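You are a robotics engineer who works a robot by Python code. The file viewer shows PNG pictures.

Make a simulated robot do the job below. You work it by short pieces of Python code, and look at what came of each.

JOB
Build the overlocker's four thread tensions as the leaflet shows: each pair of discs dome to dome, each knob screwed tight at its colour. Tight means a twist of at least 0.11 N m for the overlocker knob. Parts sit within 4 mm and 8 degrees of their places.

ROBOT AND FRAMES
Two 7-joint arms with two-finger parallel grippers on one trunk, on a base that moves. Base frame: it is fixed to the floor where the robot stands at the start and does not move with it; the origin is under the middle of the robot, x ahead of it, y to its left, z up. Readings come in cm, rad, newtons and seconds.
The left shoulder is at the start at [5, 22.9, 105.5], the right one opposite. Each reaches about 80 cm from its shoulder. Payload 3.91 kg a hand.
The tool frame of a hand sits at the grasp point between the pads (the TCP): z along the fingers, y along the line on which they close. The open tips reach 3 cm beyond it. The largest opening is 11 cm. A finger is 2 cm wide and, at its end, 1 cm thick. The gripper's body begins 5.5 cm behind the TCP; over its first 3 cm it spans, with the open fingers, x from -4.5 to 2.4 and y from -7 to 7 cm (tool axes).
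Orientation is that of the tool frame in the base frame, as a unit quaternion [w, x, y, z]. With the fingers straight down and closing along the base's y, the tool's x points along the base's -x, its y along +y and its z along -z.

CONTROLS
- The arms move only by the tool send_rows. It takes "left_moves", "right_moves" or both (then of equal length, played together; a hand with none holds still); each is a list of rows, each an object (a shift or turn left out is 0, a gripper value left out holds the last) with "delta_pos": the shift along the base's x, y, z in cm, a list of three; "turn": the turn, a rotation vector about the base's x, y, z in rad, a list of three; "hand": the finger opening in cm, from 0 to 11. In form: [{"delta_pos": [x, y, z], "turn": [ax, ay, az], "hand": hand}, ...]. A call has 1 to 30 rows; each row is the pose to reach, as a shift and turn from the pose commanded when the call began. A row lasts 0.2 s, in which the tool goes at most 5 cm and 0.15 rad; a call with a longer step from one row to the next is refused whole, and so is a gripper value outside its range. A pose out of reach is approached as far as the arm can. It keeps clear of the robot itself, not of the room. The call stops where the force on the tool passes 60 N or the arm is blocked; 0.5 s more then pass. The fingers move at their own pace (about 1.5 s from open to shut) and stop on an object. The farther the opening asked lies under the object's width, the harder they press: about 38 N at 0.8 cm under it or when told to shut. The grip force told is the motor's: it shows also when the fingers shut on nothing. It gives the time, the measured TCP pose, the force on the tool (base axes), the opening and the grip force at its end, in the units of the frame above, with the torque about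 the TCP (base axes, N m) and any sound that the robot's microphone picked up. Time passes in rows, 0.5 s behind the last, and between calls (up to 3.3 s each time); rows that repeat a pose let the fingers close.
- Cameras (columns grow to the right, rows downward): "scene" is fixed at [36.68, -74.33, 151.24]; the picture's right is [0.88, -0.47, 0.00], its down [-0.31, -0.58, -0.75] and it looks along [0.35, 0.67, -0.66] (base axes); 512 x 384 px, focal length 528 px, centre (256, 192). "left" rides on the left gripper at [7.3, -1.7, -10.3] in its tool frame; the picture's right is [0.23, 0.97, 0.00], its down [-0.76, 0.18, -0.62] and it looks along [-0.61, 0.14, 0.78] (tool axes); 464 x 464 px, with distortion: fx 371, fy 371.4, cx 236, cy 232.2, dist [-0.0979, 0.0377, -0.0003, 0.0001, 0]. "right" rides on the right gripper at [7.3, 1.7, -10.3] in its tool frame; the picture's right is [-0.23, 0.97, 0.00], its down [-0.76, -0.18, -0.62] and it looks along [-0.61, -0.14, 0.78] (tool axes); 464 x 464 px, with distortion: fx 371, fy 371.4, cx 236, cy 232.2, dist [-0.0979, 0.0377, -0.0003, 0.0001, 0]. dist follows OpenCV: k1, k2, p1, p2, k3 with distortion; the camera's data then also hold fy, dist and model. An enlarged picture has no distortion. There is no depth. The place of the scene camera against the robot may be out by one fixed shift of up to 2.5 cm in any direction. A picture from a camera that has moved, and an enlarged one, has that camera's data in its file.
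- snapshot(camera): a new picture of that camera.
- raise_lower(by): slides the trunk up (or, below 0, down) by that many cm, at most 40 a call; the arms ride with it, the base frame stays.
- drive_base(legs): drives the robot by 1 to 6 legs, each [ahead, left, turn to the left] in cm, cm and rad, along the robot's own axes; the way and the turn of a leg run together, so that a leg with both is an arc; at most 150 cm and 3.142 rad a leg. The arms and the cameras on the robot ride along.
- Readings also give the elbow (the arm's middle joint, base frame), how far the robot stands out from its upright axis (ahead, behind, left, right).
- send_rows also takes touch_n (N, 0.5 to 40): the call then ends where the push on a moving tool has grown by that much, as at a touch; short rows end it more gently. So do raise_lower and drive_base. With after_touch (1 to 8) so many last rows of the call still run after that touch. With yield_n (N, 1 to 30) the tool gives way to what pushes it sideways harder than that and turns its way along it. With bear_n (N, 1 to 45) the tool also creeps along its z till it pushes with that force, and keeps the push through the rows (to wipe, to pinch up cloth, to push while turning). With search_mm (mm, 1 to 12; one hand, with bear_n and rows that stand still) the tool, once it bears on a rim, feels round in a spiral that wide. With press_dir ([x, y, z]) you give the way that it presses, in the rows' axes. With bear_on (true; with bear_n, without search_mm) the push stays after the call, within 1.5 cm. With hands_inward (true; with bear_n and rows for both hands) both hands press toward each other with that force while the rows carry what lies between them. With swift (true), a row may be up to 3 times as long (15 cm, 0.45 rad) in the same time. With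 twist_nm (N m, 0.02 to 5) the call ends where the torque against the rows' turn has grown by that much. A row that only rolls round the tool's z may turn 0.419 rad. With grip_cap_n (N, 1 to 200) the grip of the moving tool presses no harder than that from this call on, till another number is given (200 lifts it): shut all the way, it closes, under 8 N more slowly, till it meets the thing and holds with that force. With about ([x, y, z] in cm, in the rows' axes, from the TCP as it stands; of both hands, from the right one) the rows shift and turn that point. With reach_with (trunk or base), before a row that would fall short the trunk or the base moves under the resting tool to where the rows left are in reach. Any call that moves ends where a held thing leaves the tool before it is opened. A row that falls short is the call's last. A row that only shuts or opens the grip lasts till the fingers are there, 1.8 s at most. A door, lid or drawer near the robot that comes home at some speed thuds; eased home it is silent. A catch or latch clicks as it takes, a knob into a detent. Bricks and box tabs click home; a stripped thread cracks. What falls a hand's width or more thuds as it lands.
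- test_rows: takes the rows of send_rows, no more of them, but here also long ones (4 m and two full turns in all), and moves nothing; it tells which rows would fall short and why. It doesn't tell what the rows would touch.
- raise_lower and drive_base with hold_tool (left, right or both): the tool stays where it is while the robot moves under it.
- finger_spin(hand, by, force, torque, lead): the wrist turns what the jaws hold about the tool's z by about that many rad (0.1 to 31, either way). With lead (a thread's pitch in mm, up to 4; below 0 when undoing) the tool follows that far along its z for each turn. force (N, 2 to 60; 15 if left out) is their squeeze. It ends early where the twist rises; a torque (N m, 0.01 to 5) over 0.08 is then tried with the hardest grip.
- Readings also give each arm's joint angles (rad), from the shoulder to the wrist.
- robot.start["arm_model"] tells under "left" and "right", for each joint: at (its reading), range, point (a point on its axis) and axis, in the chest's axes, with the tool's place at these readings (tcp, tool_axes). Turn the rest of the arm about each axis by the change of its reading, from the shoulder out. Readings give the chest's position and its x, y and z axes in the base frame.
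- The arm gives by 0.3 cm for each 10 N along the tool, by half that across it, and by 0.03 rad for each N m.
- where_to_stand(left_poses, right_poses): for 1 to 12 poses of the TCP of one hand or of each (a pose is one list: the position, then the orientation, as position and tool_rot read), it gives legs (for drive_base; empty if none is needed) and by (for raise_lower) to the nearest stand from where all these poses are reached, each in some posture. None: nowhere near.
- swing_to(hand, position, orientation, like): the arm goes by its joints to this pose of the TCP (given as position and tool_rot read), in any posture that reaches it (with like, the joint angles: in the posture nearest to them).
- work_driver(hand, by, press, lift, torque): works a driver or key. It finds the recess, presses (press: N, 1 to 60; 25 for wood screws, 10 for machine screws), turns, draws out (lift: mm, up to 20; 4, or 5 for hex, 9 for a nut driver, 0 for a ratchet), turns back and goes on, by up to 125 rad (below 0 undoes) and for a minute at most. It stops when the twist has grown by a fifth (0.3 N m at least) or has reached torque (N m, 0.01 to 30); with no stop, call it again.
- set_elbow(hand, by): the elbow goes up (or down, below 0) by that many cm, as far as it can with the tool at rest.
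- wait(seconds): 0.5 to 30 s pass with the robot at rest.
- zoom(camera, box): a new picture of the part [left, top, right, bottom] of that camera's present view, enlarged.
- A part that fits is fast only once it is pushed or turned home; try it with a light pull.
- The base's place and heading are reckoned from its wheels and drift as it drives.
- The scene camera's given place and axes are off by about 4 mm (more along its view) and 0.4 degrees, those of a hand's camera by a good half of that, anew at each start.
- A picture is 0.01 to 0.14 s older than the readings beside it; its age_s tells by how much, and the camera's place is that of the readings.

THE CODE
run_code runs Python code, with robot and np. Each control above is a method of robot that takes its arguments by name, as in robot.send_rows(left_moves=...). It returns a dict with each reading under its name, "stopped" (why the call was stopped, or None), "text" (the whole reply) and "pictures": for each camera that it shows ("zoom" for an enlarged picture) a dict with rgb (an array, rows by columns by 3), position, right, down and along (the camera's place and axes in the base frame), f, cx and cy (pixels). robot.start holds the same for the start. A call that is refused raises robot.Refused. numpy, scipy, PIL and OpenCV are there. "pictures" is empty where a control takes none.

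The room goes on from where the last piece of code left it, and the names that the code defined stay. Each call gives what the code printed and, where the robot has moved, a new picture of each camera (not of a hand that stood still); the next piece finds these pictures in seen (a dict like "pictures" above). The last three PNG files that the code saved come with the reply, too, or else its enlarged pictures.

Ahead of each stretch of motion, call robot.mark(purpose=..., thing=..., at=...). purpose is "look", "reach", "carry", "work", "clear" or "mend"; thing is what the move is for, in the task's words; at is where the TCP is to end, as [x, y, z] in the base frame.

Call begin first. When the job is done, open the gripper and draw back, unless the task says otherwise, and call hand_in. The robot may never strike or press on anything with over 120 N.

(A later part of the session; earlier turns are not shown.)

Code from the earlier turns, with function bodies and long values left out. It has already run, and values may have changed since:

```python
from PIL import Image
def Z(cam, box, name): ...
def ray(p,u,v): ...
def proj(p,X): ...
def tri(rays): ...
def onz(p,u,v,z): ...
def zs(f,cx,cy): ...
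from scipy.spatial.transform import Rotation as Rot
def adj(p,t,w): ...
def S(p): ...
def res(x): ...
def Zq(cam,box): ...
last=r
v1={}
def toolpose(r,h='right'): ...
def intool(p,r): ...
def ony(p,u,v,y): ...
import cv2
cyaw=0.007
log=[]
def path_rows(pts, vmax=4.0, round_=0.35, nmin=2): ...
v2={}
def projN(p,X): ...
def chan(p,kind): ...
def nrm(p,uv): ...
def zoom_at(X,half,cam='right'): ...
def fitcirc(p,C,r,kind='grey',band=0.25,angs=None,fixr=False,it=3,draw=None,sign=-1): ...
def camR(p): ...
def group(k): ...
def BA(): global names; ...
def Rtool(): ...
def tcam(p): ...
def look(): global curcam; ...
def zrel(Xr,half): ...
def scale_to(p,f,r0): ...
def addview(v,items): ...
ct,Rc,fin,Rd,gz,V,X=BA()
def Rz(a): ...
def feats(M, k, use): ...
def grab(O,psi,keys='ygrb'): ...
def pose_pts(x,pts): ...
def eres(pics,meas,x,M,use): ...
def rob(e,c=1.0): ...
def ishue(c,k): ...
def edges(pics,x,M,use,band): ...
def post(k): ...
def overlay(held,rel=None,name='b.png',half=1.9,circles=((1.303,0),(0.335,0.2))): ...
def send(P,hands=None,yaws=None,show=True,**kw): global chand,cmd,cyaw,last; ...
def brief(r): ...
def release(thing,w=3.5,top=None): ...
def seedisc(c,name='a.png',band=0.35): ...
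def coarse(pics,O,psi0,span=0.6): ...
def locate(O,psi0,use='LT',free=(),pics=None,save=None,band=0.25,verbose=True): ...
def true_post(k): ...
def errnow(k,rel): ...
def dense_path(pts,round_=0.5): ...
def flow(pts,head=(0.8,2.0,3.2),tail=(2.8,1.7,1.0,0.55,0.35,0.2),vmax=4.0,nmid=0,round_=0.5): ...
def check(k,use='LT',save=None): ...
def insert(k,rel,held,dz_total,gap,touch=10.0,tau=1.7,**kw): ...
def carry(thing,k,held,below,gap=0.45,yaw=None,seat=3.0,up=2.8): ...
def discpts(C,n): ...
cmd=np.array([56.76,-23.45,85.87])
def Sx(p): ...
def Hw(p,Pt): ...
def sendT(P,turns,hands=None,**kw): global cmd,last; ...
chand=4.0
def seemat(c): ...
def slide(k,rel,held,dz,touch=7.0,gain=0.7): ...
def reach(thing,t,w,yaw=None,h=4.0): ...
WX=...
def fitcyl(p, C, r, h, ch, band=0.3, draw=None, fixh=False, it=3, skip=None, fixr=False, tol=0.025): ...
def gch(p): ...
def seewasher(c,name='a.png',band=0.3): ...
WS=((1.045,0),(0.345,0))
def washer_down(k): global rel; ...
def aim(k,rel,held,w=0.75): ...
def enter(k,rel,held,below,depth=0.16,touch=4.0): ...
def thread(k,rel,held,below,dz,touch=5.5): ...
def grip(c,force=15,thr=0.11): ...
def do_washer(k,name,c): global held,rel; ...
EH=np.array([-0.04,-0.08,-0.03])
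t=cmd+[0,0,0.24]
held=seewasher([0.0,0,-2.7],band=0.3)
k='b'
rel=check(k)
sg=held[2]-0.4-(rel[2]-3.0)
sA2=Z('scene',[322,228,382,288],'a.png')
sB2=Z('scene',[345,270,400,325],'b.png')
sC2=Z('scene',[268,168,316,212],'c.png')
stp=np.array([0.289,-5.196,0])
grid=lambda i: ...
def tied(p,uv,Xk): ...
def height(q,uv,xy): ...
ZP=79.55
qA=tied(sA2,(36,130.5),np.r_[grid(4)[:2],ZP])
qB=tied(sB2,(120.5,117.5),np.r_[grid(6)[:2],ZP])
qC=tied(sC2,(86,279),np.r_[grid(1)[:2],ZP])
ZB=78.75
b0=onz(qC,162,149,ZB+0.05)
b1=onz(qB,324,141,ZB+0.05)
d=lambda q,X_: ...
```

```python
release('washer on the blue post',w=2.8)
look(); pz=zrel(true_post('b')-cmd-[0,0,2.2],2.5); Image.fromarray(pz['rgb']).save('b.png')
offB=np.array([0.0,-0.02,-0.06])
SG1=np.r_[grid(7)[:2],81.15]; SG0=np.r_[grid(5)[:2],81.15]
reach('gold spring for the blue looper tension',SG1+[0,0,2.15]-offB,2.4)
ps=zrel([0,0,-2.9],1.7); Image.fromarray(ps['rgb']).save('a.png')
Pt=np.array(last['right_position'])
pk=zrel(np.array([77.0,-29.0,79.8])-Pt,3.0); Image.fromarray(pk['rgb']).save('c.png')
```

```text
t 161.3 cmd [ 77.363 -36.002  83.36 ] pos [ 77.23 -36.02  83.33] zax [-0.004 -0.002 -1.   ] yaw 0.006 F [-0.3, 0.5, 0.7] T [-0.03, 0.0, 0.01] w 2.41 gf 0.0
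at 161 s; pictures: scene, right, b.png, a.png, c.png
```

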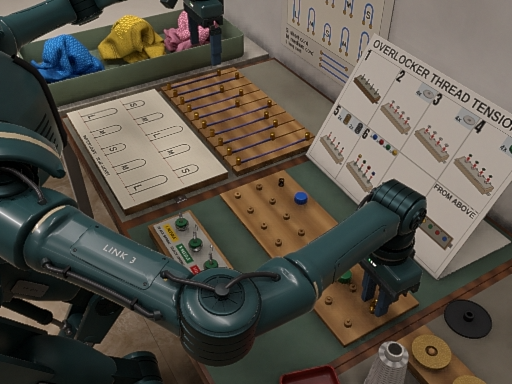

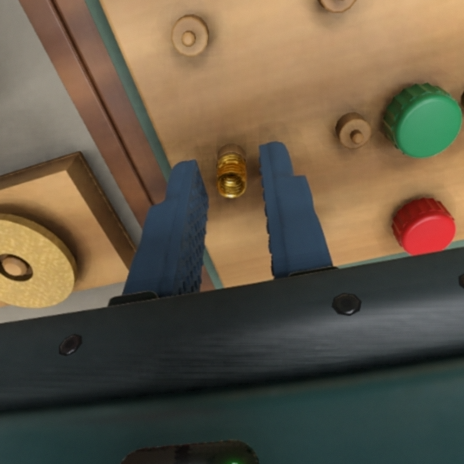

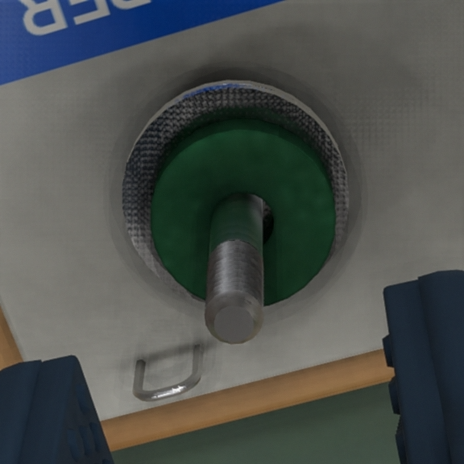

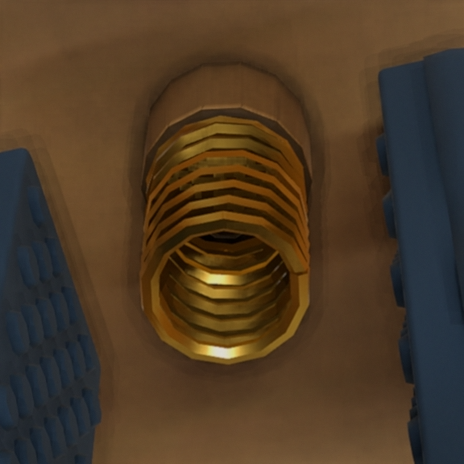

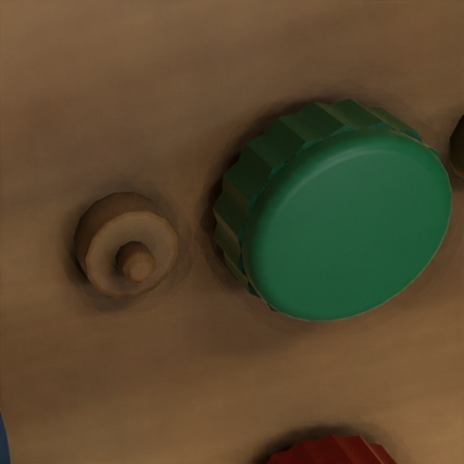

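```python
def pedloc(peds,Pt,name='c.png'):
    rays_=[];ims=[]
    for Xp in peds:
        c=np.r_[Xp[:2],ZP]-Pt; p=zrel(c,1.3); im=p['rgb'].copy()
        f=fitcirc(p,c,0.62,kind='lum',band=0.22,draw=im,sign=0); print(f); ims.append(im)
        rays_.append((p['position'],f['C']-p['position'],np.r_[Xp[:2],ZP]))
    # hand place from the rays
    Pn,e=tri([(Xp,d/np.linalg.norm(d)) for o,d,Xp in rays_]); Image.fromarray(np.hstack(ims)).save(name)
    return Pn-rays_[0][0],e
print(pedloc([X['d7'],grid(6),X['d6']],Pt),Pt,cmd)
print('spring',onz(ps,225,287,-2.18+-0.05), 170/ps['f']*((np.array([0,0,-2.2])-ps['position'])@ps['along']))
print('kg',onz(pk,349,226,80.22-Pt[2])+Pt)
```

```text
{'C': array([-5.232, -0.349, -3.78 ]), 'r': 0.6496, 'n': 66, 'rms': 0.0072, 'uv': array([226.812, 209.418])}
{'C': array([-0.283,  5.176, -3.78 ]), 'r': 0.6488, 'n': 66, 'rms': 0.0082, 'uv': array([230.801, 216.477])}
{'C': array([-5.512,  4.895, -3.78 ]), 'r': 0.646, 'n': 31, 'rms': 0.0063, 'uv': array([240.118, -42.686])}
(array([ 77.396, -36.006,  83.237]), [np.float64(0.004485216648102408), np.float64(0.025242722549961332), np.float64(0.029389362693989236)]) [ 77.23 -36.02  83.33] [ 77.363 -36.002  83.36 ]
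spring [ 0.001 -0.055 -2.23 ] 1.1973911598473197
kg [ 76.837 -28.164  80.22 ]
at 161 s; pictures: c.png
```

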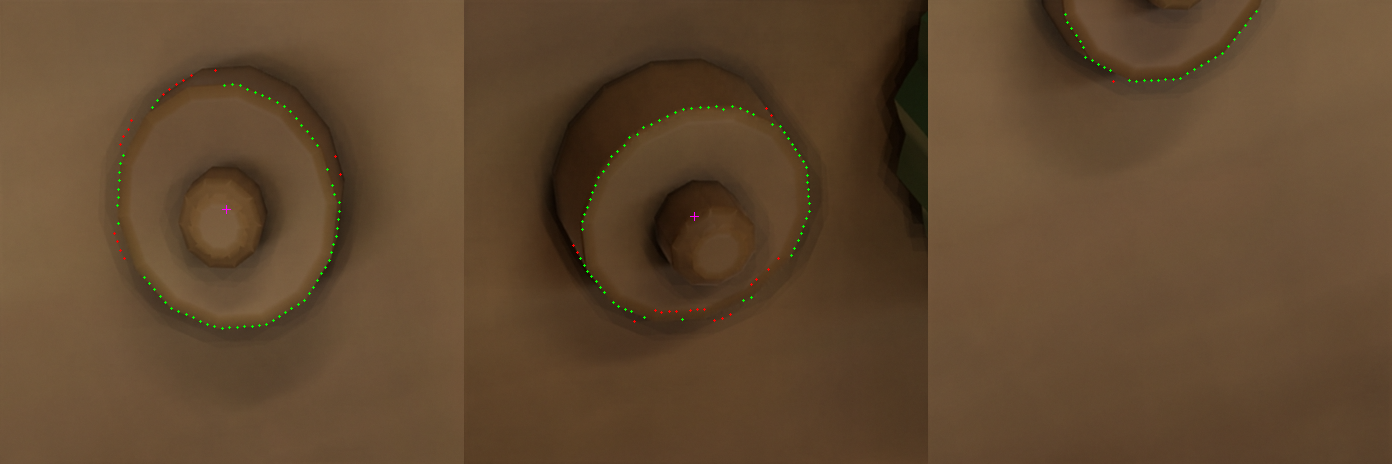

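```python
SP=((0.6,-0.06),(0.6,-1.54))
grip(np.array([-0.035,-0.05,-2.1]),force=12)
held=np.array([-0.035,-0.005,-2.10])
overlay(held,None,circles=SP,name='a.png',half=1.7)
carry('gold spring onto the blue post','b',held,1.6,gap=0.45,seat=2.6)
rel=check('b'); print('err',rel-held,'gap',held[2]-1.6-rel[2])
overlay(held,rel,circles=SP,name='b.png',half=2.0)
```

```text
t 162.7 cmd [ 77.363 -36.002  83.36 ] pos [ 77.23 -36.01  83.33] zax [-0.004 -0.002 -1.   ] yaw 0.006 F [0.1, 0.2, -0.4] T [0.0, 0.02, 0.01] w 1.21 gf 12.8
t 165.8 cmd [ 56.92  -23.367  89.67 ] pos [ 56.87 -23.35  89.8 ] zax [-0.006 -0.    -1.   ] yaw 0.006 F [-0.2, 0.7, 0.0] T [-0.01, -0.03, -0.02] w 1.2 gf 11.9
block [-0.768 11.905 -4.221 -0.    -0.     0.054] inl 231 / 245 rms 0.44
post b rel [-0.117 -0.077 -4.219] track err [ 0.042 -0.008  0.039]
err [-0.082 -0.072 -2.119] gap 0.5187881797075509
at 166 s; pictures: scene, right, a.png, b.png
```

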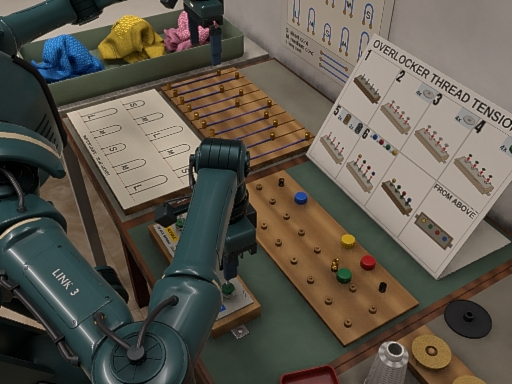

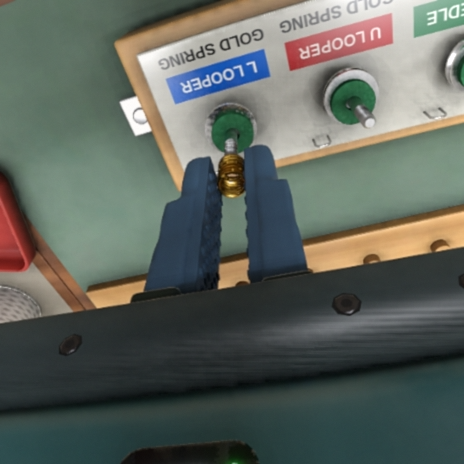

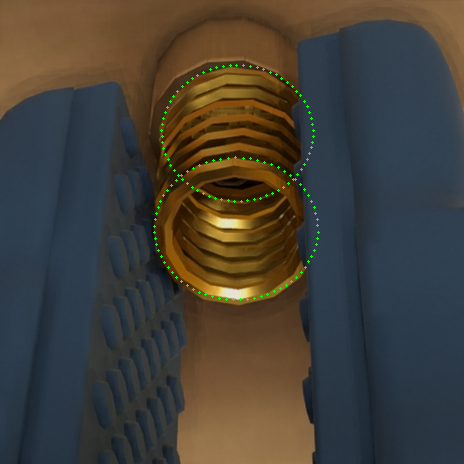

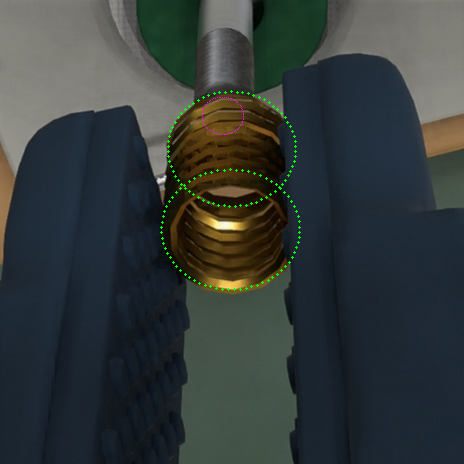

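```python
held=np.array([0.0,-0.01,-2.10])
def spring_down(k):
    global rel
    g=held[2]-1.6-rel[2]
    thread(k,rel,held,1.6,g+2.6-0.1,touch=4.5)
    rel=check(k); sg=held[2]-1.6-(rel[2]-2.6); print('err',rel-held,'seat gap',sg)
    overlay(held,None,circles=SP,name='c.png',half=2.0); return sg
sg=spring_down('b')
```

```text
t 168.3 cmd [ 56.849 -23.372  86.651] pos [ 56.83 -23.39  86.73] zax [-0.004 -0.002 -1.   ] yaw 0.006 F [0.4, 0.3, 0.4] T [0.04, 0.0, 0.03] w 1.2 gf 11.8
block [-0.697 11.958 -1.219 -0.001 -0.     0.055] inl 238 / 246 rms 0.51
post b rel [-0.032 -0.024 -1.211] track err [ 0.027 -0.056  0.05 ]
err [-0.032 -0.014  0.889] seat gap 0.1113296068221663
at 168 s; pictures: scene, right, c.png
```

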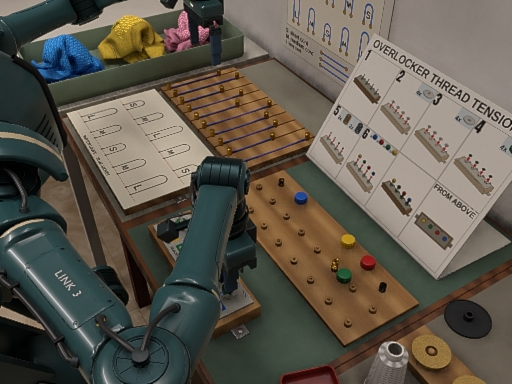

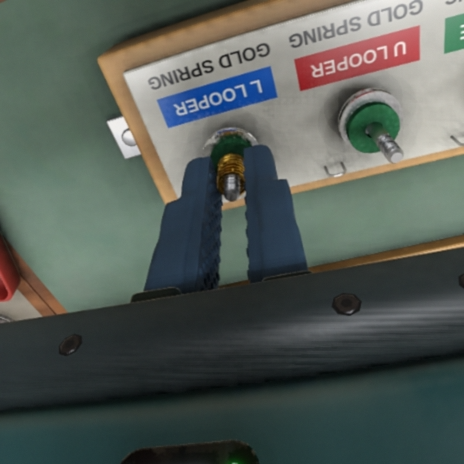

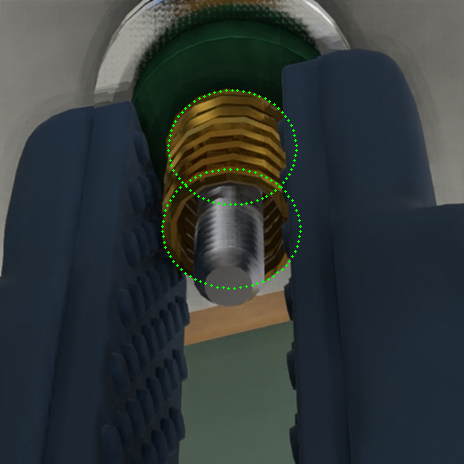

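```python
KG,e=tri([ray(qA,207,288),ray(Hw(pk,np.array([77.396,-36.006,83.25])),349,226)]); print('green knob top',KG,e)
fixrot=np.zeros(3)
def send(P,hands=None,yaws=None,show=True,**kw):
    global cmd,cyaw,chand,last,fixrot
    rows=[]
    for i,p in enumerate(P):
        row={'delta_pos':[float(x) for x in np.array(p)-cmd]}
        tv=fixrot*(i+1)/len(P)+np.array([0,0,0 if yaws is None else yaws[i]-cyaw])
        if np.abs(tv).max()>0: row['turn']=[float(a) for a in (Rot.from_rotvec(fixrot*(i+1)/len(P))*Rot.from_rotvec([0,0,0 if yaws is None else yaws[i]-cyaw])).as_rotvec()]
        if hands is not None and hands[i] is not None: row['hand']=float(hands[i]); chand=hands[i]
        rows.append(row)
    r=robot.send_rows(right_moves=rows,**kw); fixrot=np.zeros(3)
    last=r
    if r['stopped']:
        print('STOPPED',r['stopped'][:140]); m=np.array(r['right_position'],float)
        Q=np.vstack([cmd,P]); best=None
        for a,b in zip(Q[:-1],Q[1:]):
            t=np.clip((m-a)@(b-a)/max((b-a)@(b-a),1e-9),0,1); c=a+t*(b-a)
            if best is None or np.linalg.norm(c-m)<np.linalg.norm(best-m): best=c
        cmd=best
    else:
        cmd=np.array(P[-1],float)
        if yaws is not None: cyaw=yaws[-1]
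    log.append((cmd.copy(),cyaw,r))
    if show: brief(r)
    return r
assert KG[2]<80.36
release('gold spring on the blue post',w=2.4)
look(); pz=zrel(true_post('b')-cmd-[0,0,1.8],2.5); Image.fromarray(pz['rgb']).save('b.png')
fixrot=np.array([0,-0.004,0])
reach('gold spring for the red looper tension',np.r_[SG0[:2],max(KG[2]+0.25+3.14,83.6)]-offB,2.2)
ps=zrel([0,0,-3.2],1.7); Image.fromarray(ps['rgb']).save('a.png')
Pt,e=pedloc([X['d5'],X['d4'],grid(4)],np.array(last['right_position'])); print(Pt,e)
```

```text
green knob top [ 76.509 -28.616  81.158] [np.float64(0.022157397868818596), np.float64(0.022157397868821135)]
Traceback (most recent call last):
  File "code90", line 28, in <module>
    assert KG[2]<80.36
           ^^^^^^^^^^^
AssertionError
at 168 s; pictures: none, as the robot has not moved
```

```python
def inBA(p,v):
    P,R,_=V[v]; q=dict(p); q['position']=P+R@ct; M=R@Rc; q['right'],q['down'],q['along']=M[:,0],M[:,1],M[:,2]; return q
b1=inBA(v1['b'],1); a1=inBA(v1['a'],1); l2=inBA(v2['l'],2); hk=Hw(pk,np.array([77.396,-36.006,83.25]))
def crop(p,u,v,h=60,s=4):
    im=Image.fromarray(p['rgb']).crop((u-h,v-h,u+h,v+h)).resize((2*h*s,2*h*s),Image.BICUBIC); return np.array(im)
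Image.fromarray(np.hstack([crop(b1,104,287),crop(l2,55,385),crop(qA|{'rgb':sA2['rgb']},206,305)])).save('a.png')
print(tri([ray(b1,102,293),ray(hk,349,226)]),tri([ray(b1,102,293),ray(qA,207,288)]))
for nm,r1,r2_ in (('ky',ray(b1,304,370),ray(qA,231,72)),('kr',ray(b1,167,396),ray(qA,360,207)),('kb',ray(a1,176,402),ray(qC,336,243))): print(nm,tri([r1,r2_]))
print('sg0',tri([ray(l2,112,390),ray(qA,150.5,211)]))
```

```text
(array([ 76.827, -28.282,  80.403]), [np.float64(0.03833108816232853), np.float64(0.03833108816232928)]) (array([ 76.808, -28.238,  80.519]), [np.float64(0.08490762649118597), np.float64(0.08490762649121443)])
ky (array([ 82.209, -21.799,  80.449]), [np.float64(0.018224326480349648), np.float64(0.018224326480348364)])
kr (array([ 82.365, -27.726,  80.415]), [np.float64(0.04445873323067185), np.float64(0.044458733230677526)])
kb (array([80.794, -7.403, 80.517]), [np.float64(0.033135093906396115), np.float64(0.03313509390638556)])
sg0 (array([ 76.733, -25.6  ,  81.085]), [np.float64(0.04009783436532048), np.float64(0.040097834365319884)])
at 168 s; pictures: a.png
```

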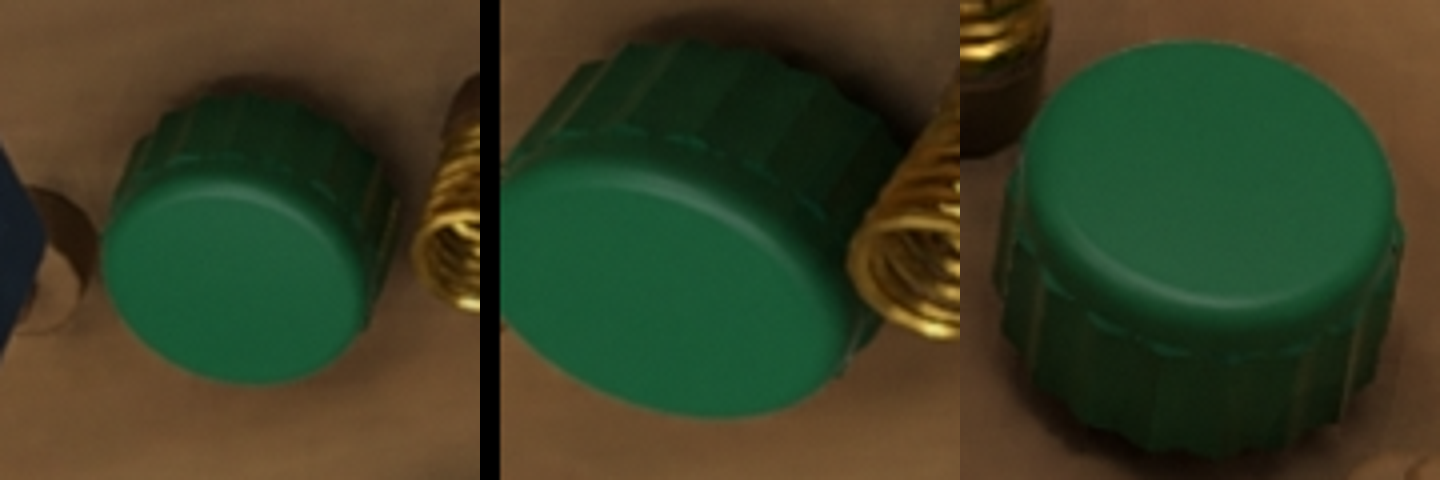

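```python
KN={'g':np.array([76.82,-28.26,80.45]),'y':np.array([82.21,-21.8,80.45]),'r':np.array([82.36,-27.73,80.45]),'b':np.array([80.8,-7.42,80.45])}
def carry(thing,k,held,below,gap=0.45,yaw=None,seat=3.0,up=2.8):
    t=true_post(k)-EH-held+[0,0,below+gap]
    robot.mark(purpose='carry',thing=thing,at=[float(a) for a in (t-[0,0,gap+seat])])
    top=t[2]+up
    pts=[cmd,np.r_[cmd[:2],top],np.r_[t[:2],top],t]
    P=flow(pts); yaws=None
    if yaw is not None:
        m=int(np.ceil(abs(yaw-cyaw)/0.14)); nm=0
        while len(P)-5<m: nm+=1; P=flow(pts,nmid=nm)
        n=len(P); m=n-5
        yaws=[cyaw+(yaw-cyaw)*np.clip((i-1)/m,0,1) for i in range(n)]
    return send(P,yaws=yaws)
yw=-1.31
tg=SG0+[-0.065,0.24,2.15]-offB
print(robot.test_rows(right_moves=[{'delta_pos':[float(a) for a in tg-cmd+[0,0,6]],'turn':[0,0,yw]},{'delta_pos':[float(a) for a in tg-cmd],'turn':[0,0,yw]}])['text'])
release('gold spring on the blue post',w=2.4)
look(); pz=zrel(true_post('b')-cmd-[0,0,1.8],2.5); Image.fromarray(pz['rgb']).save('b.png')
fixrot=np.array([0,-0.004,0])
reach('gold spring for the red looper tension',tg,2.3,yaw=yw)
ps=zrel([0.06,-0.24,-2.9],2.0); Image.fromarray(ps['rgb']).save('a.png')
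Pt,e=pedloc([X['d5'],X['d4'],grid(4)],np.array(last['right_position'])); print(Pt,e)
```

```text
every row is in reach
t 172.6 cmd [ 76.72 -25.37  83.36] pos [ 76.77 -25.34  83.29] zax [ 0.003  0.    -1.   ] yaw -1.311 F [-0.8, 0.2, -0.2] T [0.02, 0.03, 0.01] w 2.25 gf 0.2
{'C': array([-5.345, -0.729, -3.74 ]), 'r': 0.6535, 'n': 86, 'rms': 0.009, 'uv': array([217.162, 255.941])}
{'C': array([-5.355,  4.638, -3.74 ]), 'r': 0.6395, 'n': 57, 'rms': 0.0123, 'uv': array([252.722, 222.919])}
{'C': array([-0.4  ,  4.821, -3.74 ]), 'r': 0.6856, 'n': 63, 'rms': 0.0127, 'uv': array([210.908, 251.619])}
[ 76.833 -25.285  83.337] [np.float64(0.11843999069614572), np.float64(0.1874272711454784), np.float64(0.07417187532661877)]
at 173 s; pictures: scene, right, b.png, a.png, c.png
```

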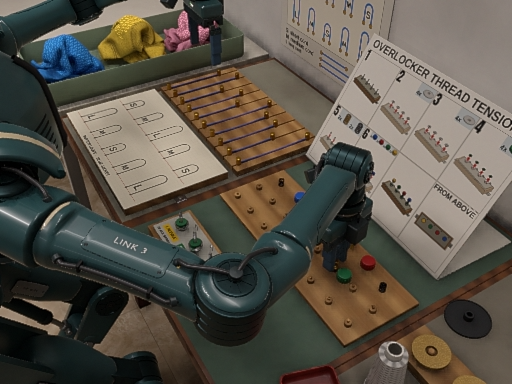

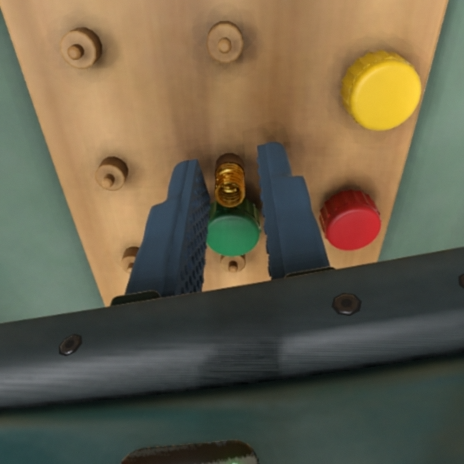

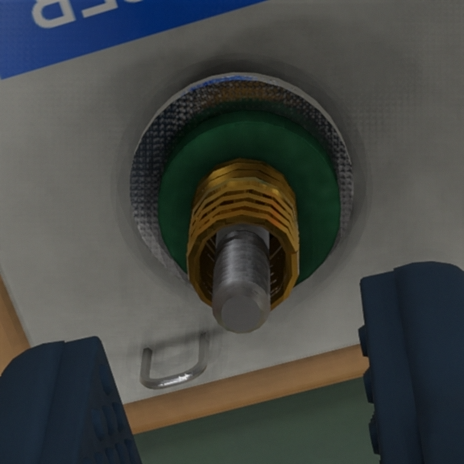

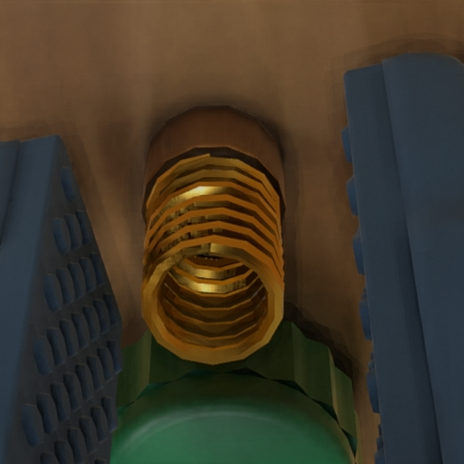

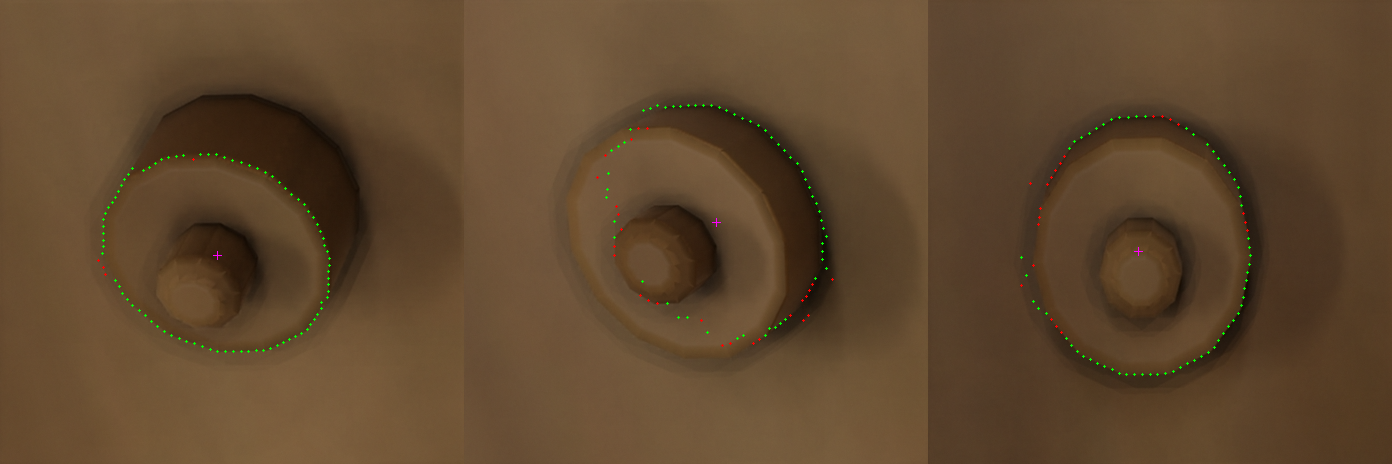

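```python
Pt=np.array([76.8,-25.32,83.28])
kv={}
ims=[]
for k in 'yrg':
    p=zrel(KN[k]-[0,0,0.6]-Pt,2.0); kv[k]=Hw(p,Pt); im=p['rgb'].copy(); an=np.linspace(0,2*np.pi,72)
    for r_,dz in ((1.3,-0.2),(1.38,-1.5)):
        for q in projN(kv[k],KN[k]+np.c_[r_*np.cos(an),r_*np.sin(an),np.full(72,dz)]): cv2.circle(im,(int(q[0]),int(q[1])),0,(255,255,255),-1)
    ims.append(im)
Image.fromarray(np.hstack(ims)).save('c.png')
cs=onz(ps,213,301,-2.19); ct0=Rz(-cyaw)@cs; print(cs,ct0)
if abs(ct0[1])>0.11:
    t=cmd+Rz(cyaw)@np.array([0,0.7*ct0[1],0]); send([t,t],hands=[None,0],grip_cap_n=12)
else: send([cmd],hands=[0],grip_cap_n=12)
look()
held=np.array([ct0[0],-0.01,-2.13])
overlay(Rz(cyaw)@held,None,circles=SP,name='a.png',half=1.7)
```

```text
[-0.101 -0.443 -2.19 ] [ 0.402 -0.212 -2.19 ]
t 173.8 cmd [ 76.577 -25.408  83.36 ] pos [ 76.66 -25.51  83.31] zax [ 0.003  0.    -1.   ] yaw -1.313 F [-0.1, -0.5, 0.2] T [0.02, 0.01, -0.04] w 1.19 gf 13.0
at 174 s; pictures: scene, right, c.png, a.png
```

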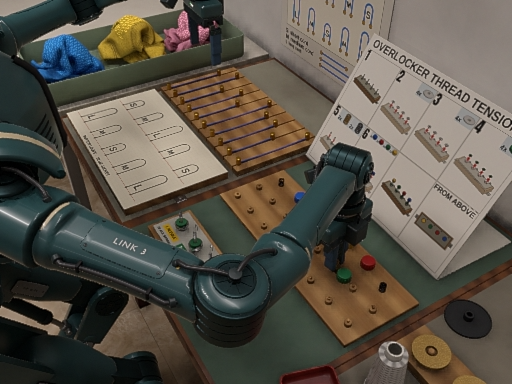

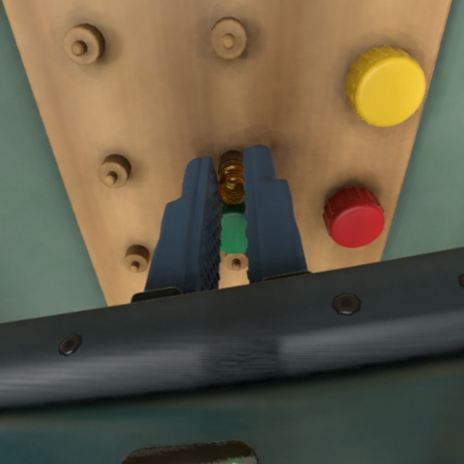

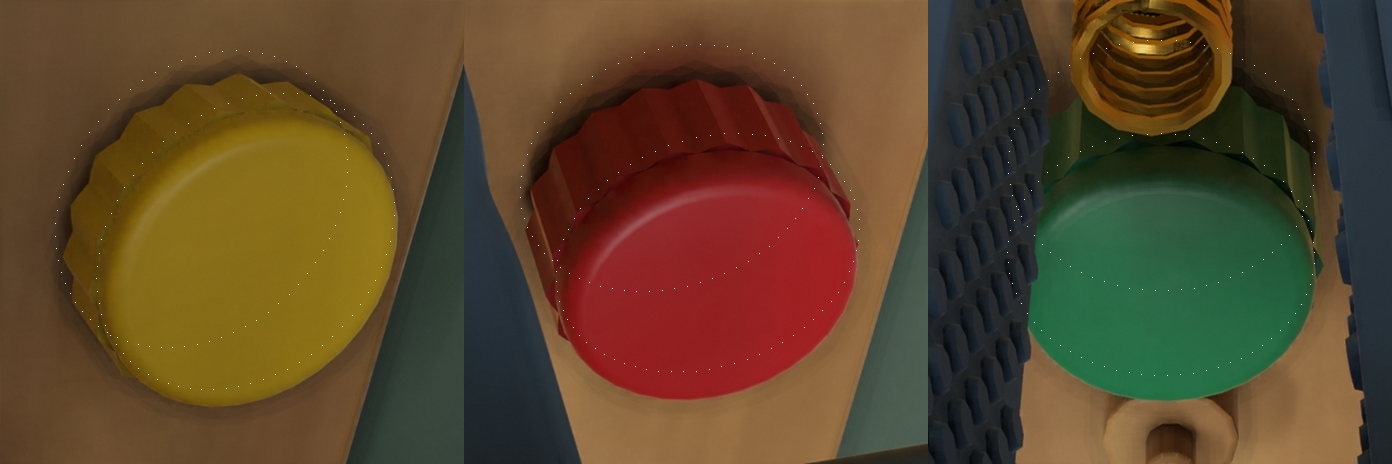

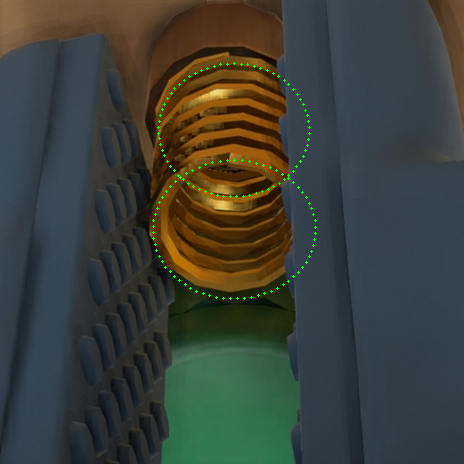

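```python
held=np.array([0.34,-0.01,-2.13])
carry('gold spring onto the red post','r',held,1.6,gap=0.45,seat=2.6,yaw=0.007)
rel=check('r'); print('err',rel-held,'gap',held[2]-1.6-rel[2])
overlay(held,rel,circles=SP,name='b.png',half=1.8)
```

```text
t 177.1 cmd [ 56.215 -17.371  89.7  ] pos [ 56.18 -17.3   89.64] zax [-0.     0.002 -1.   ] yaw 0.006 F [0.1, -0.4, -0.7] T [0.02, 0.05, 0.02] w 1.19 gf 12.6
block [-0.027  5.935 -4.256 -0.002 -0.     0.053] inl 333 / 358 rms 0.57
post r rel [ 0.294 -0.056 -4.247] track err [ 0.006 -0.034  0.037]
err [-0.046 -0.046 -2.117] gap 0.5168010104179479
at 177 s; pictures: scene, right, b.png
```

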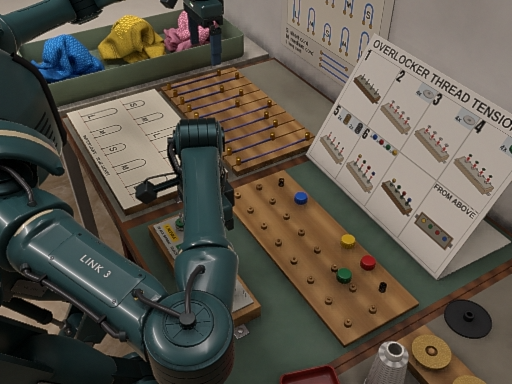

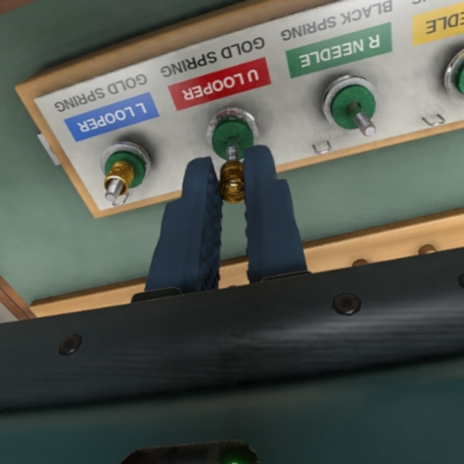

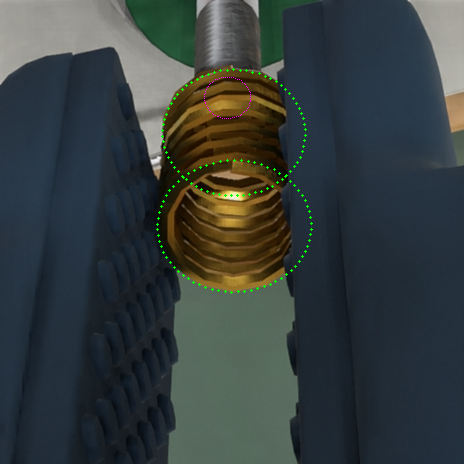

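```python
sg=spring_down('r')
assert not last['stopped'] and sg<0.4
release('gold spring on the red post',w=2.4)
look(); pz=zrel(true_post('r')-cmd-[0,0,1.8],2.5); Image.fromarray(pz['rgb']).save('b.png')
SB1=np.array([81.53,-33.31,80.35]); SB0=np.array([79.98,-0.84,80.35])
offB=np.array([0.0,0.0,-0.08])
reach('black spring for the green needle tension',SB1+[0,0,2.15]-offB,2.4)
ps=zrel([0,0,-2.9],1.7); Image.fromarray(ps['rgb']).save('a.png')
```

```text
t 179.5 cmd [ 56.166 -17.383  86.683] pos [ 56.07 -17.33  86.69] zax [-0.     0.002 -1.   ] yaw 0.006 F [0.4, 0.5, 0.1] T [0.0, -0.04, 0.03] w 1.19 gf 12.4
block [ 0.08   5.966 -1.214 -0.002  0.     0.055] inl 338 / 359 rms 0.44
post r rel [ 0.413 -0.025 -1.204] track err [-0.064 -0.053  0.01 ]
err [ 0.073 -0.015  0.926] seat gap 0.07365623812037025
t 183.9 cmd [ 81.53 -33.31  82.58] pos [ 81.33 -33.46  82.64] zax [-0.     0.002 -1.   ] yaw 0.006 F [-0.1, 0.8, 0.6] T [0.0, -0.02, -0.03] w 2.41 gf 0.0
at 184 s; pictures: scene, right, c.png, b.png, a.png
```

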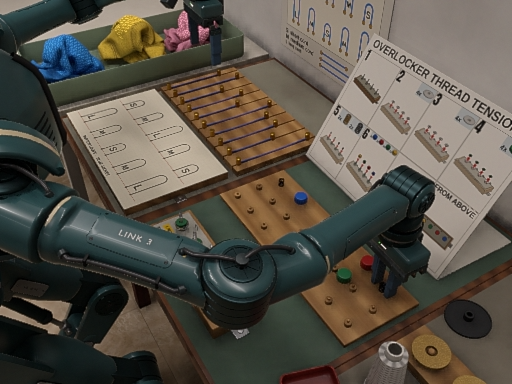

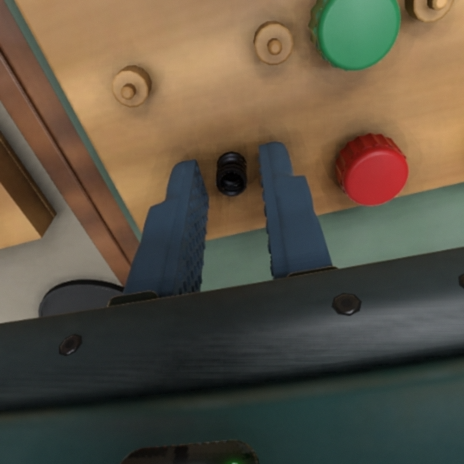

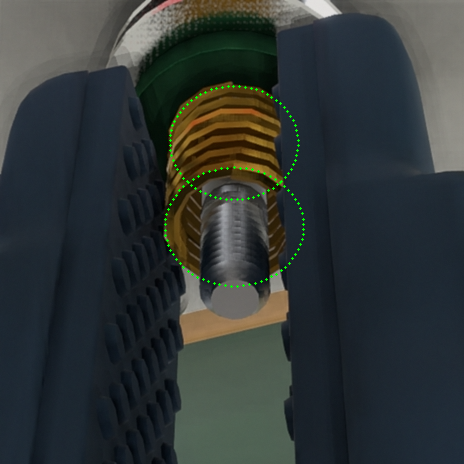

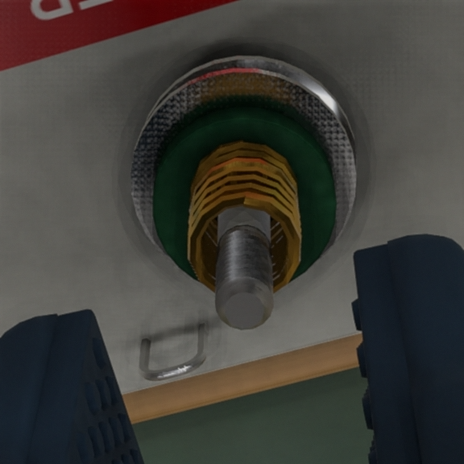

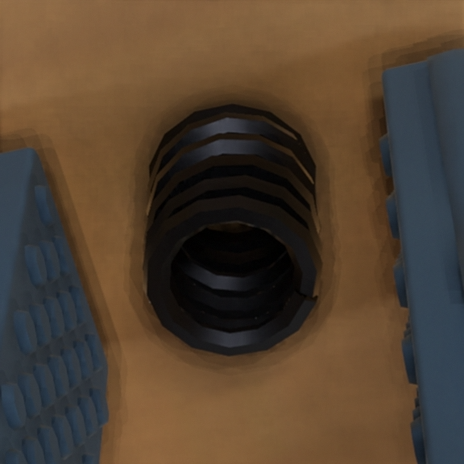

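```python
Pt,e=pedloc([grid(7),grid(6)],np.array([81.42,-33.38,82.58])); print(Pt,e)
zt=80.35-np.mean([Pt[2],82.6,82.55])
cs=onz(ps,233,275,zt-0.08); print(cs,zt)
grip(cs,force=12)
held=np.array([cs[0],-0.01,zt])
SPB=((0.625,-0.08),(0.625,-1.52))
overlay(held,None,circles=SPB,name='a.png',half=1.7)
carry('black spring onto the green post','g',held,1.6,gap=0.45,seat=2.6)
rel=check('g'); print('err',rel-held,'gap',held[2]-1.6-rel[2])
overlay(held,rel,circles=SPB,name='b.png',half=1.8)
```

```text
{'C': array([-4.171, -2.794, -3.03 ]), 'r': 0.6517, 'n': 81, 'rms': 0.0064, 'uv': array([202.969, 219.785])}
{'C': array([-4.458,  2.459, -3.03 ]), 'r': 0.6473, 'n': 76, 'rms': 0.0051, 'uv': array([214.242, 217.018])}
[ 81.565 -33.277  82.435] [np.float64(0.002075893285363651), np.float64(0.002075893285349012)]
[-0.065 -0.011 -2.258] -2.1784505810558557
t 185.0 cmd [ 81.53 -33.31  82.58] pos [ 81.33 -33.46  82.62] zax [-0.     0.002 -1.   ] yaw 0.006 F [-0.8, -0.6, -0.1] T [0.01, -0.01, 0.0] w 1.21 gf 10.2
t 188.8 cmd [ 56.29  -11.38   89.748] pos [ 56.24 -11.3   89.98] zax [-0.002  0.002 -1.   ] yaw 0.006 F [-0.2, 0.1, -0.1] T [-0.01, 0.04, 0.01] w 1.21 gf 10.7
block [-0.042 -0.058 -4.358 -0.001  0.     0.055] inl 390 / 410 rms 0.40
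post g rel [-0.042 -0.058 -4.358] track err [-0.064 -0.032  0.1  ]
err [ 0.024 -0.048 -2.18 ] gap 0.5797620717809324
at 189 s; pictures: scene, right, c.png, a.png, b.png
```

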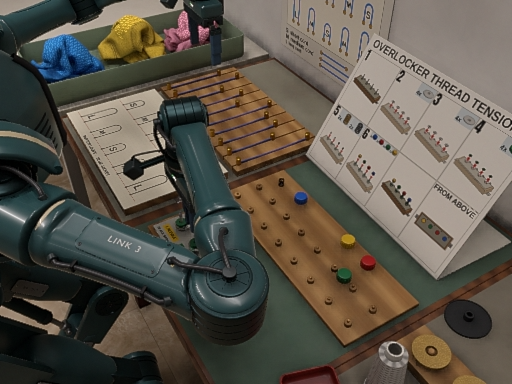

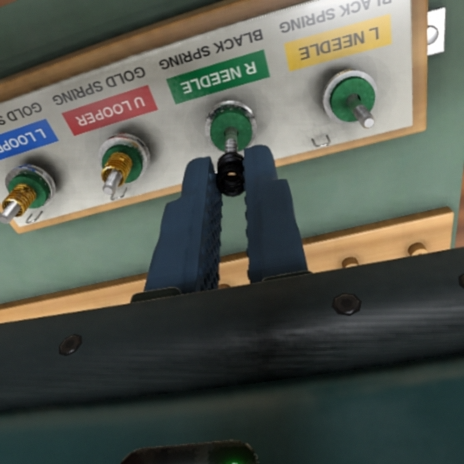

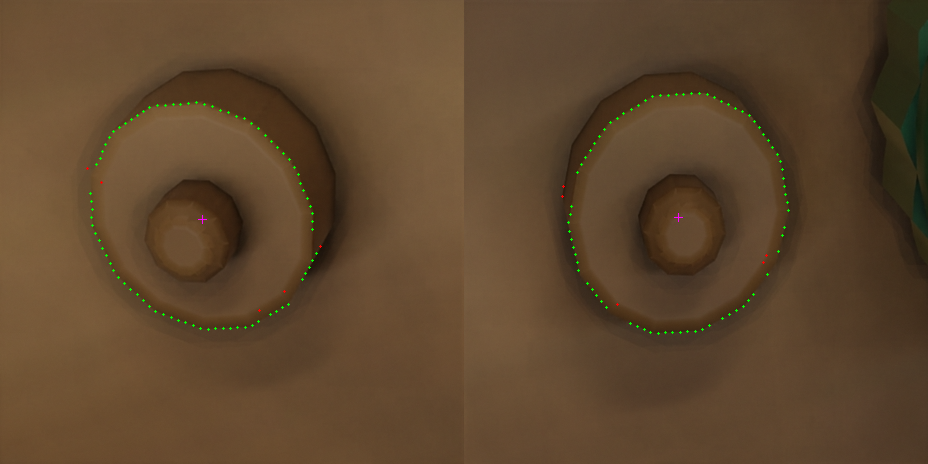

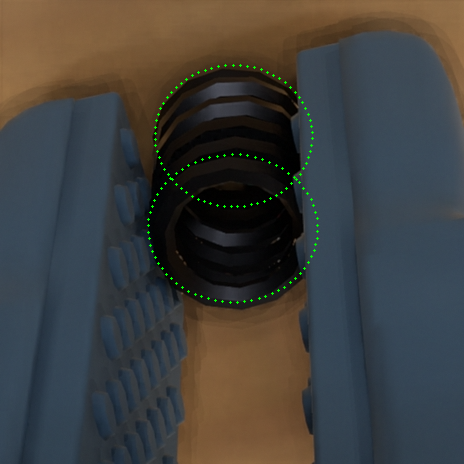

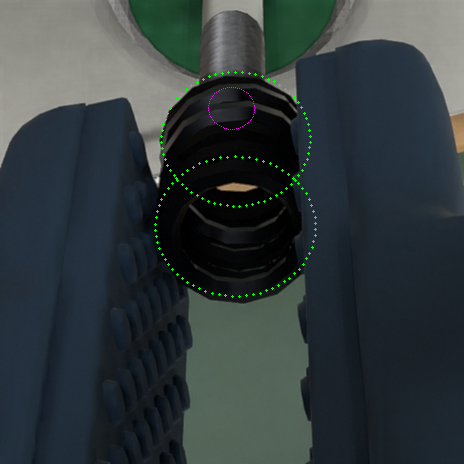

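```python
held=np.array([-0.04,-0.01,-2.17]); SP=SPB
sg=spring_down('g')
assert not last['stopped'] and sg<0.4
release('black spring on the green post',w=2.4)
look(); pz=zrel(true_post('g')-cmd-[0,0,1.8],2.5); Image.fromarray(pz['rgb']).save('b.png')
reach('black spring for the yellow needle tension',SB0+[0,0,2.15]-offB,2.4)
ps=zrel([0,0,-2.9],1.7); Image.fromarray(ps['rgb']).save('a.png')
```

```text
t 191.2 cmd [ 56.188 -11.422  86.66 ] pos [ 56.14 -11.49  86.66] zax [ 0.002  0.002 -1.   ] yaw 0.006 F [1.3, 0.1, 0.2] T [0.02, -0.06, 0.0] w 1.21 gf 10.7
block [ 0.033  0.048 -1.199 -0.    -0.     0.055] inl 330 / 344 rms 0.44
post g rel [ 0.033  0.048 -1.199] track err [-0.036 -0.096  0.029]
err [0.073 0.058 0.971] seat gap 0.029320895226387922
t 195.3 cmd [79.98 -0.84 82.58] pos [79.92 -0.76 82.65] zax [ 0.002  0.002 -1.   ] yaw 0.006 F [-0.3, -0.6, -0.2] T [0.05, -0.02, 0.01] w 2.41 gf 0.1
at 195 s; pictures: scene, right, c.png, b.png, a.png
```

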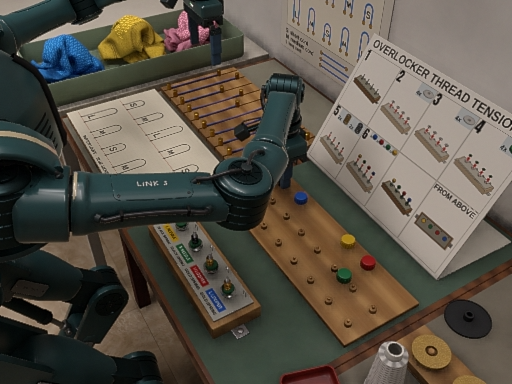

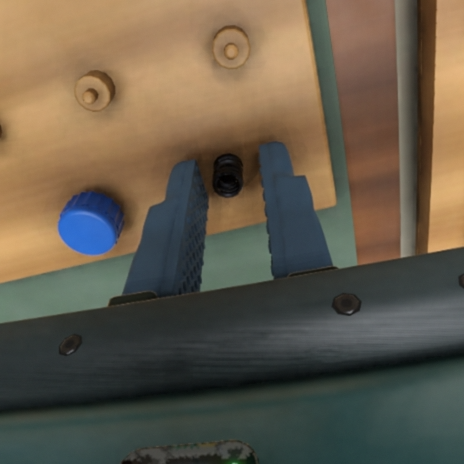

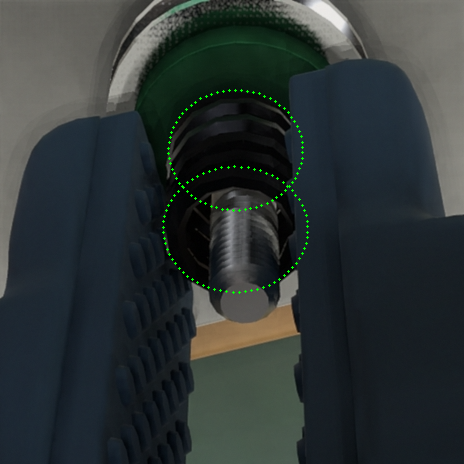

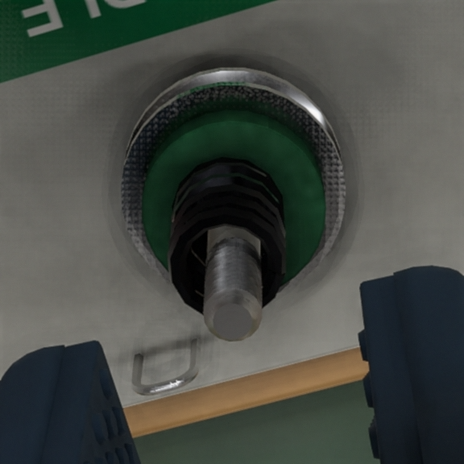

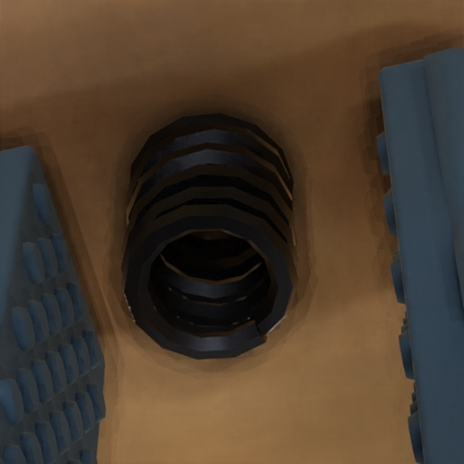

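```python
Pt,e=pedloc([grid(0),grid(1)],np.array([79.95,-0.78,82.6])); print(Pt,e)
kv['b']=Hw(zrel(KN['b']-[0,0,0.6]-Pt,2.0),Pt); Image.fromarray(kv['b']['rgb']).save('c.png')
zt=80.35-np.mean([Pt[2]+0.05,82.6,82.55])
cs=onz(ps,208.5,281.5,zt-0.08); print(cs,zt)
t=cmd+[0,0.7*cs[1],0]; send([t,t],hands=[None,0],grip_cap_n=12); look()
held=np.array([cs[0]+0.02,-0.01,zt])
carry('black spring onto the yellow post','y',held,1.6,gap=0.45,seat=2.6)
rel=check('y'); print('err',rel-held,'gap',held[2]-1.6-rel[2])
overlay(held,rel,circles=SPB,name='b.png',half=1.8)
```

```text
{'C': array([-4.714,  1.053, -3.05 ]), 'r': 0.6624, 'n': 50, 'rms': 0.0088, 'uv': array([218.041, 219.643])}
{'C': array([-4.337, -4.197, -3.05 ]), 'r': 0.6487, 'n': 84, 'rms': 0.0066, 'uv': array([214.216, 240.222])}
[80.04  -0.712 82.459] [np.float64(0.04105765139488438), np.float64(0.041057651394881454)]
[-0.004 -0.184 -2.283] -2.20285066681798
t 196.7 cmd [79.98  -0.969 82.58 ] pos [79.96 -1.02 82.54] zax [ 0.002  0.002 -1.   ] yaw 0.006 F [0.1, 0.6, 0.1] T [0.01, -0.03, 0.02] w 1.2 gf 11.1
t 200.0 cmd [55.879 -5.389 89.773] pos [55.79 -5.58 89.79] zax [ 0.002  0.002 -1.   ] yaw 0.004 F [-0.1, -0.1, -0.7] T [0.02, 0.0, -0.01] w 1.2 gf 11.3
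block [ 0.423 -5.971 -4.306 -0.001 -0.     0.055] inl 246 / 267 rms 0.50
post y rel [ 0.095  0.02  -4.312] track err [-0.119 -0.11   0.029]
err [ 0.079  0.03  -2.109] gap 0.5093092290802184
at 200 s; pictures: scene, right, c.png, b.png
```

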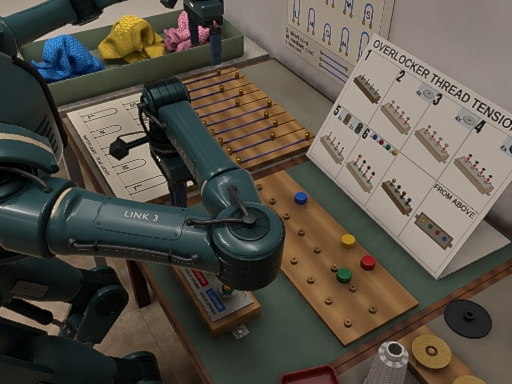

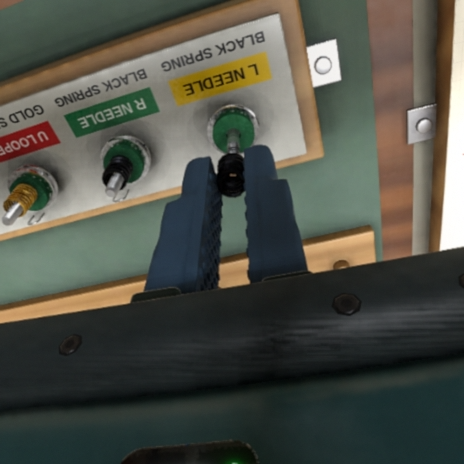

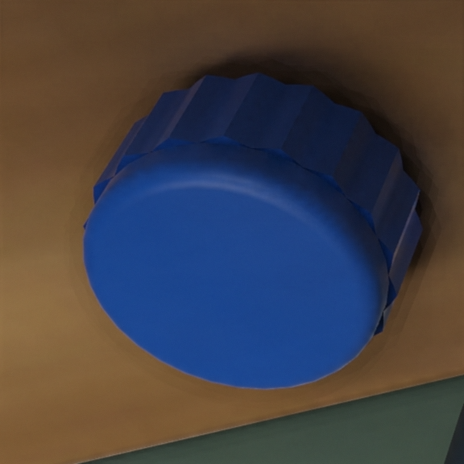

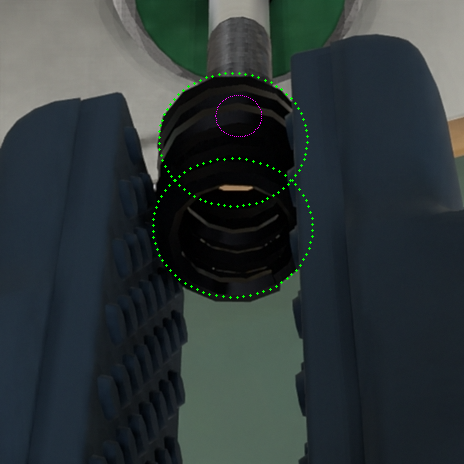

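```python
held=np.array([0.03,-0.01,-2.19])
sg=spring_down('y')
assert not last['stopped'] and sg<0.4
release('black spring on the yellow post',w=3.0)
look(); pz=zrel(true_post('y')-cmd-[0,0,1.8],2.5); Image.fromarray(pz['rgb']).save('b.png')
reach('yellow knob',KN['y']+[0,0,1.95]-offB,3.9)
pn=zrel([0,0,-2.5],2.1); Image.fromarray(pn['rgb']).save('a.png')
```

```text
t 202.3 cmd [55.877 -5.382 86.751] pos [56.04 -5.46 86.71] zax [ 0.002  0.002 -1.   ] yaw 0.006 F [-0.4, -0.3, 0.1] T [-0.04, -0.02, 0.0] w 1.2 gf 10.6
block [ 0.265 -6.015 -1.254 -0.001  0.     0.055] inl 169 / 178 rms 0.35
post y rel [-0.066 -0.024 -1.259] track err [ 0.044 -0.073 -0.001]
err [-0.096 -0.014  0.931] seat gap 0.06926612383170916
t 206.9 cmd [ 82.21 -21.8   82.48] pos [ 82.1  -21.98  82.36] zax [-0.     0.002 -1.   ] yaw 0.006 F [-0.8, 0.8, 0.1] T [-0.03, -0.01, 0.0] w 3.93 gf 0.0
at 207 s; pictures: scene, right, c.png, b.png, a.png
```

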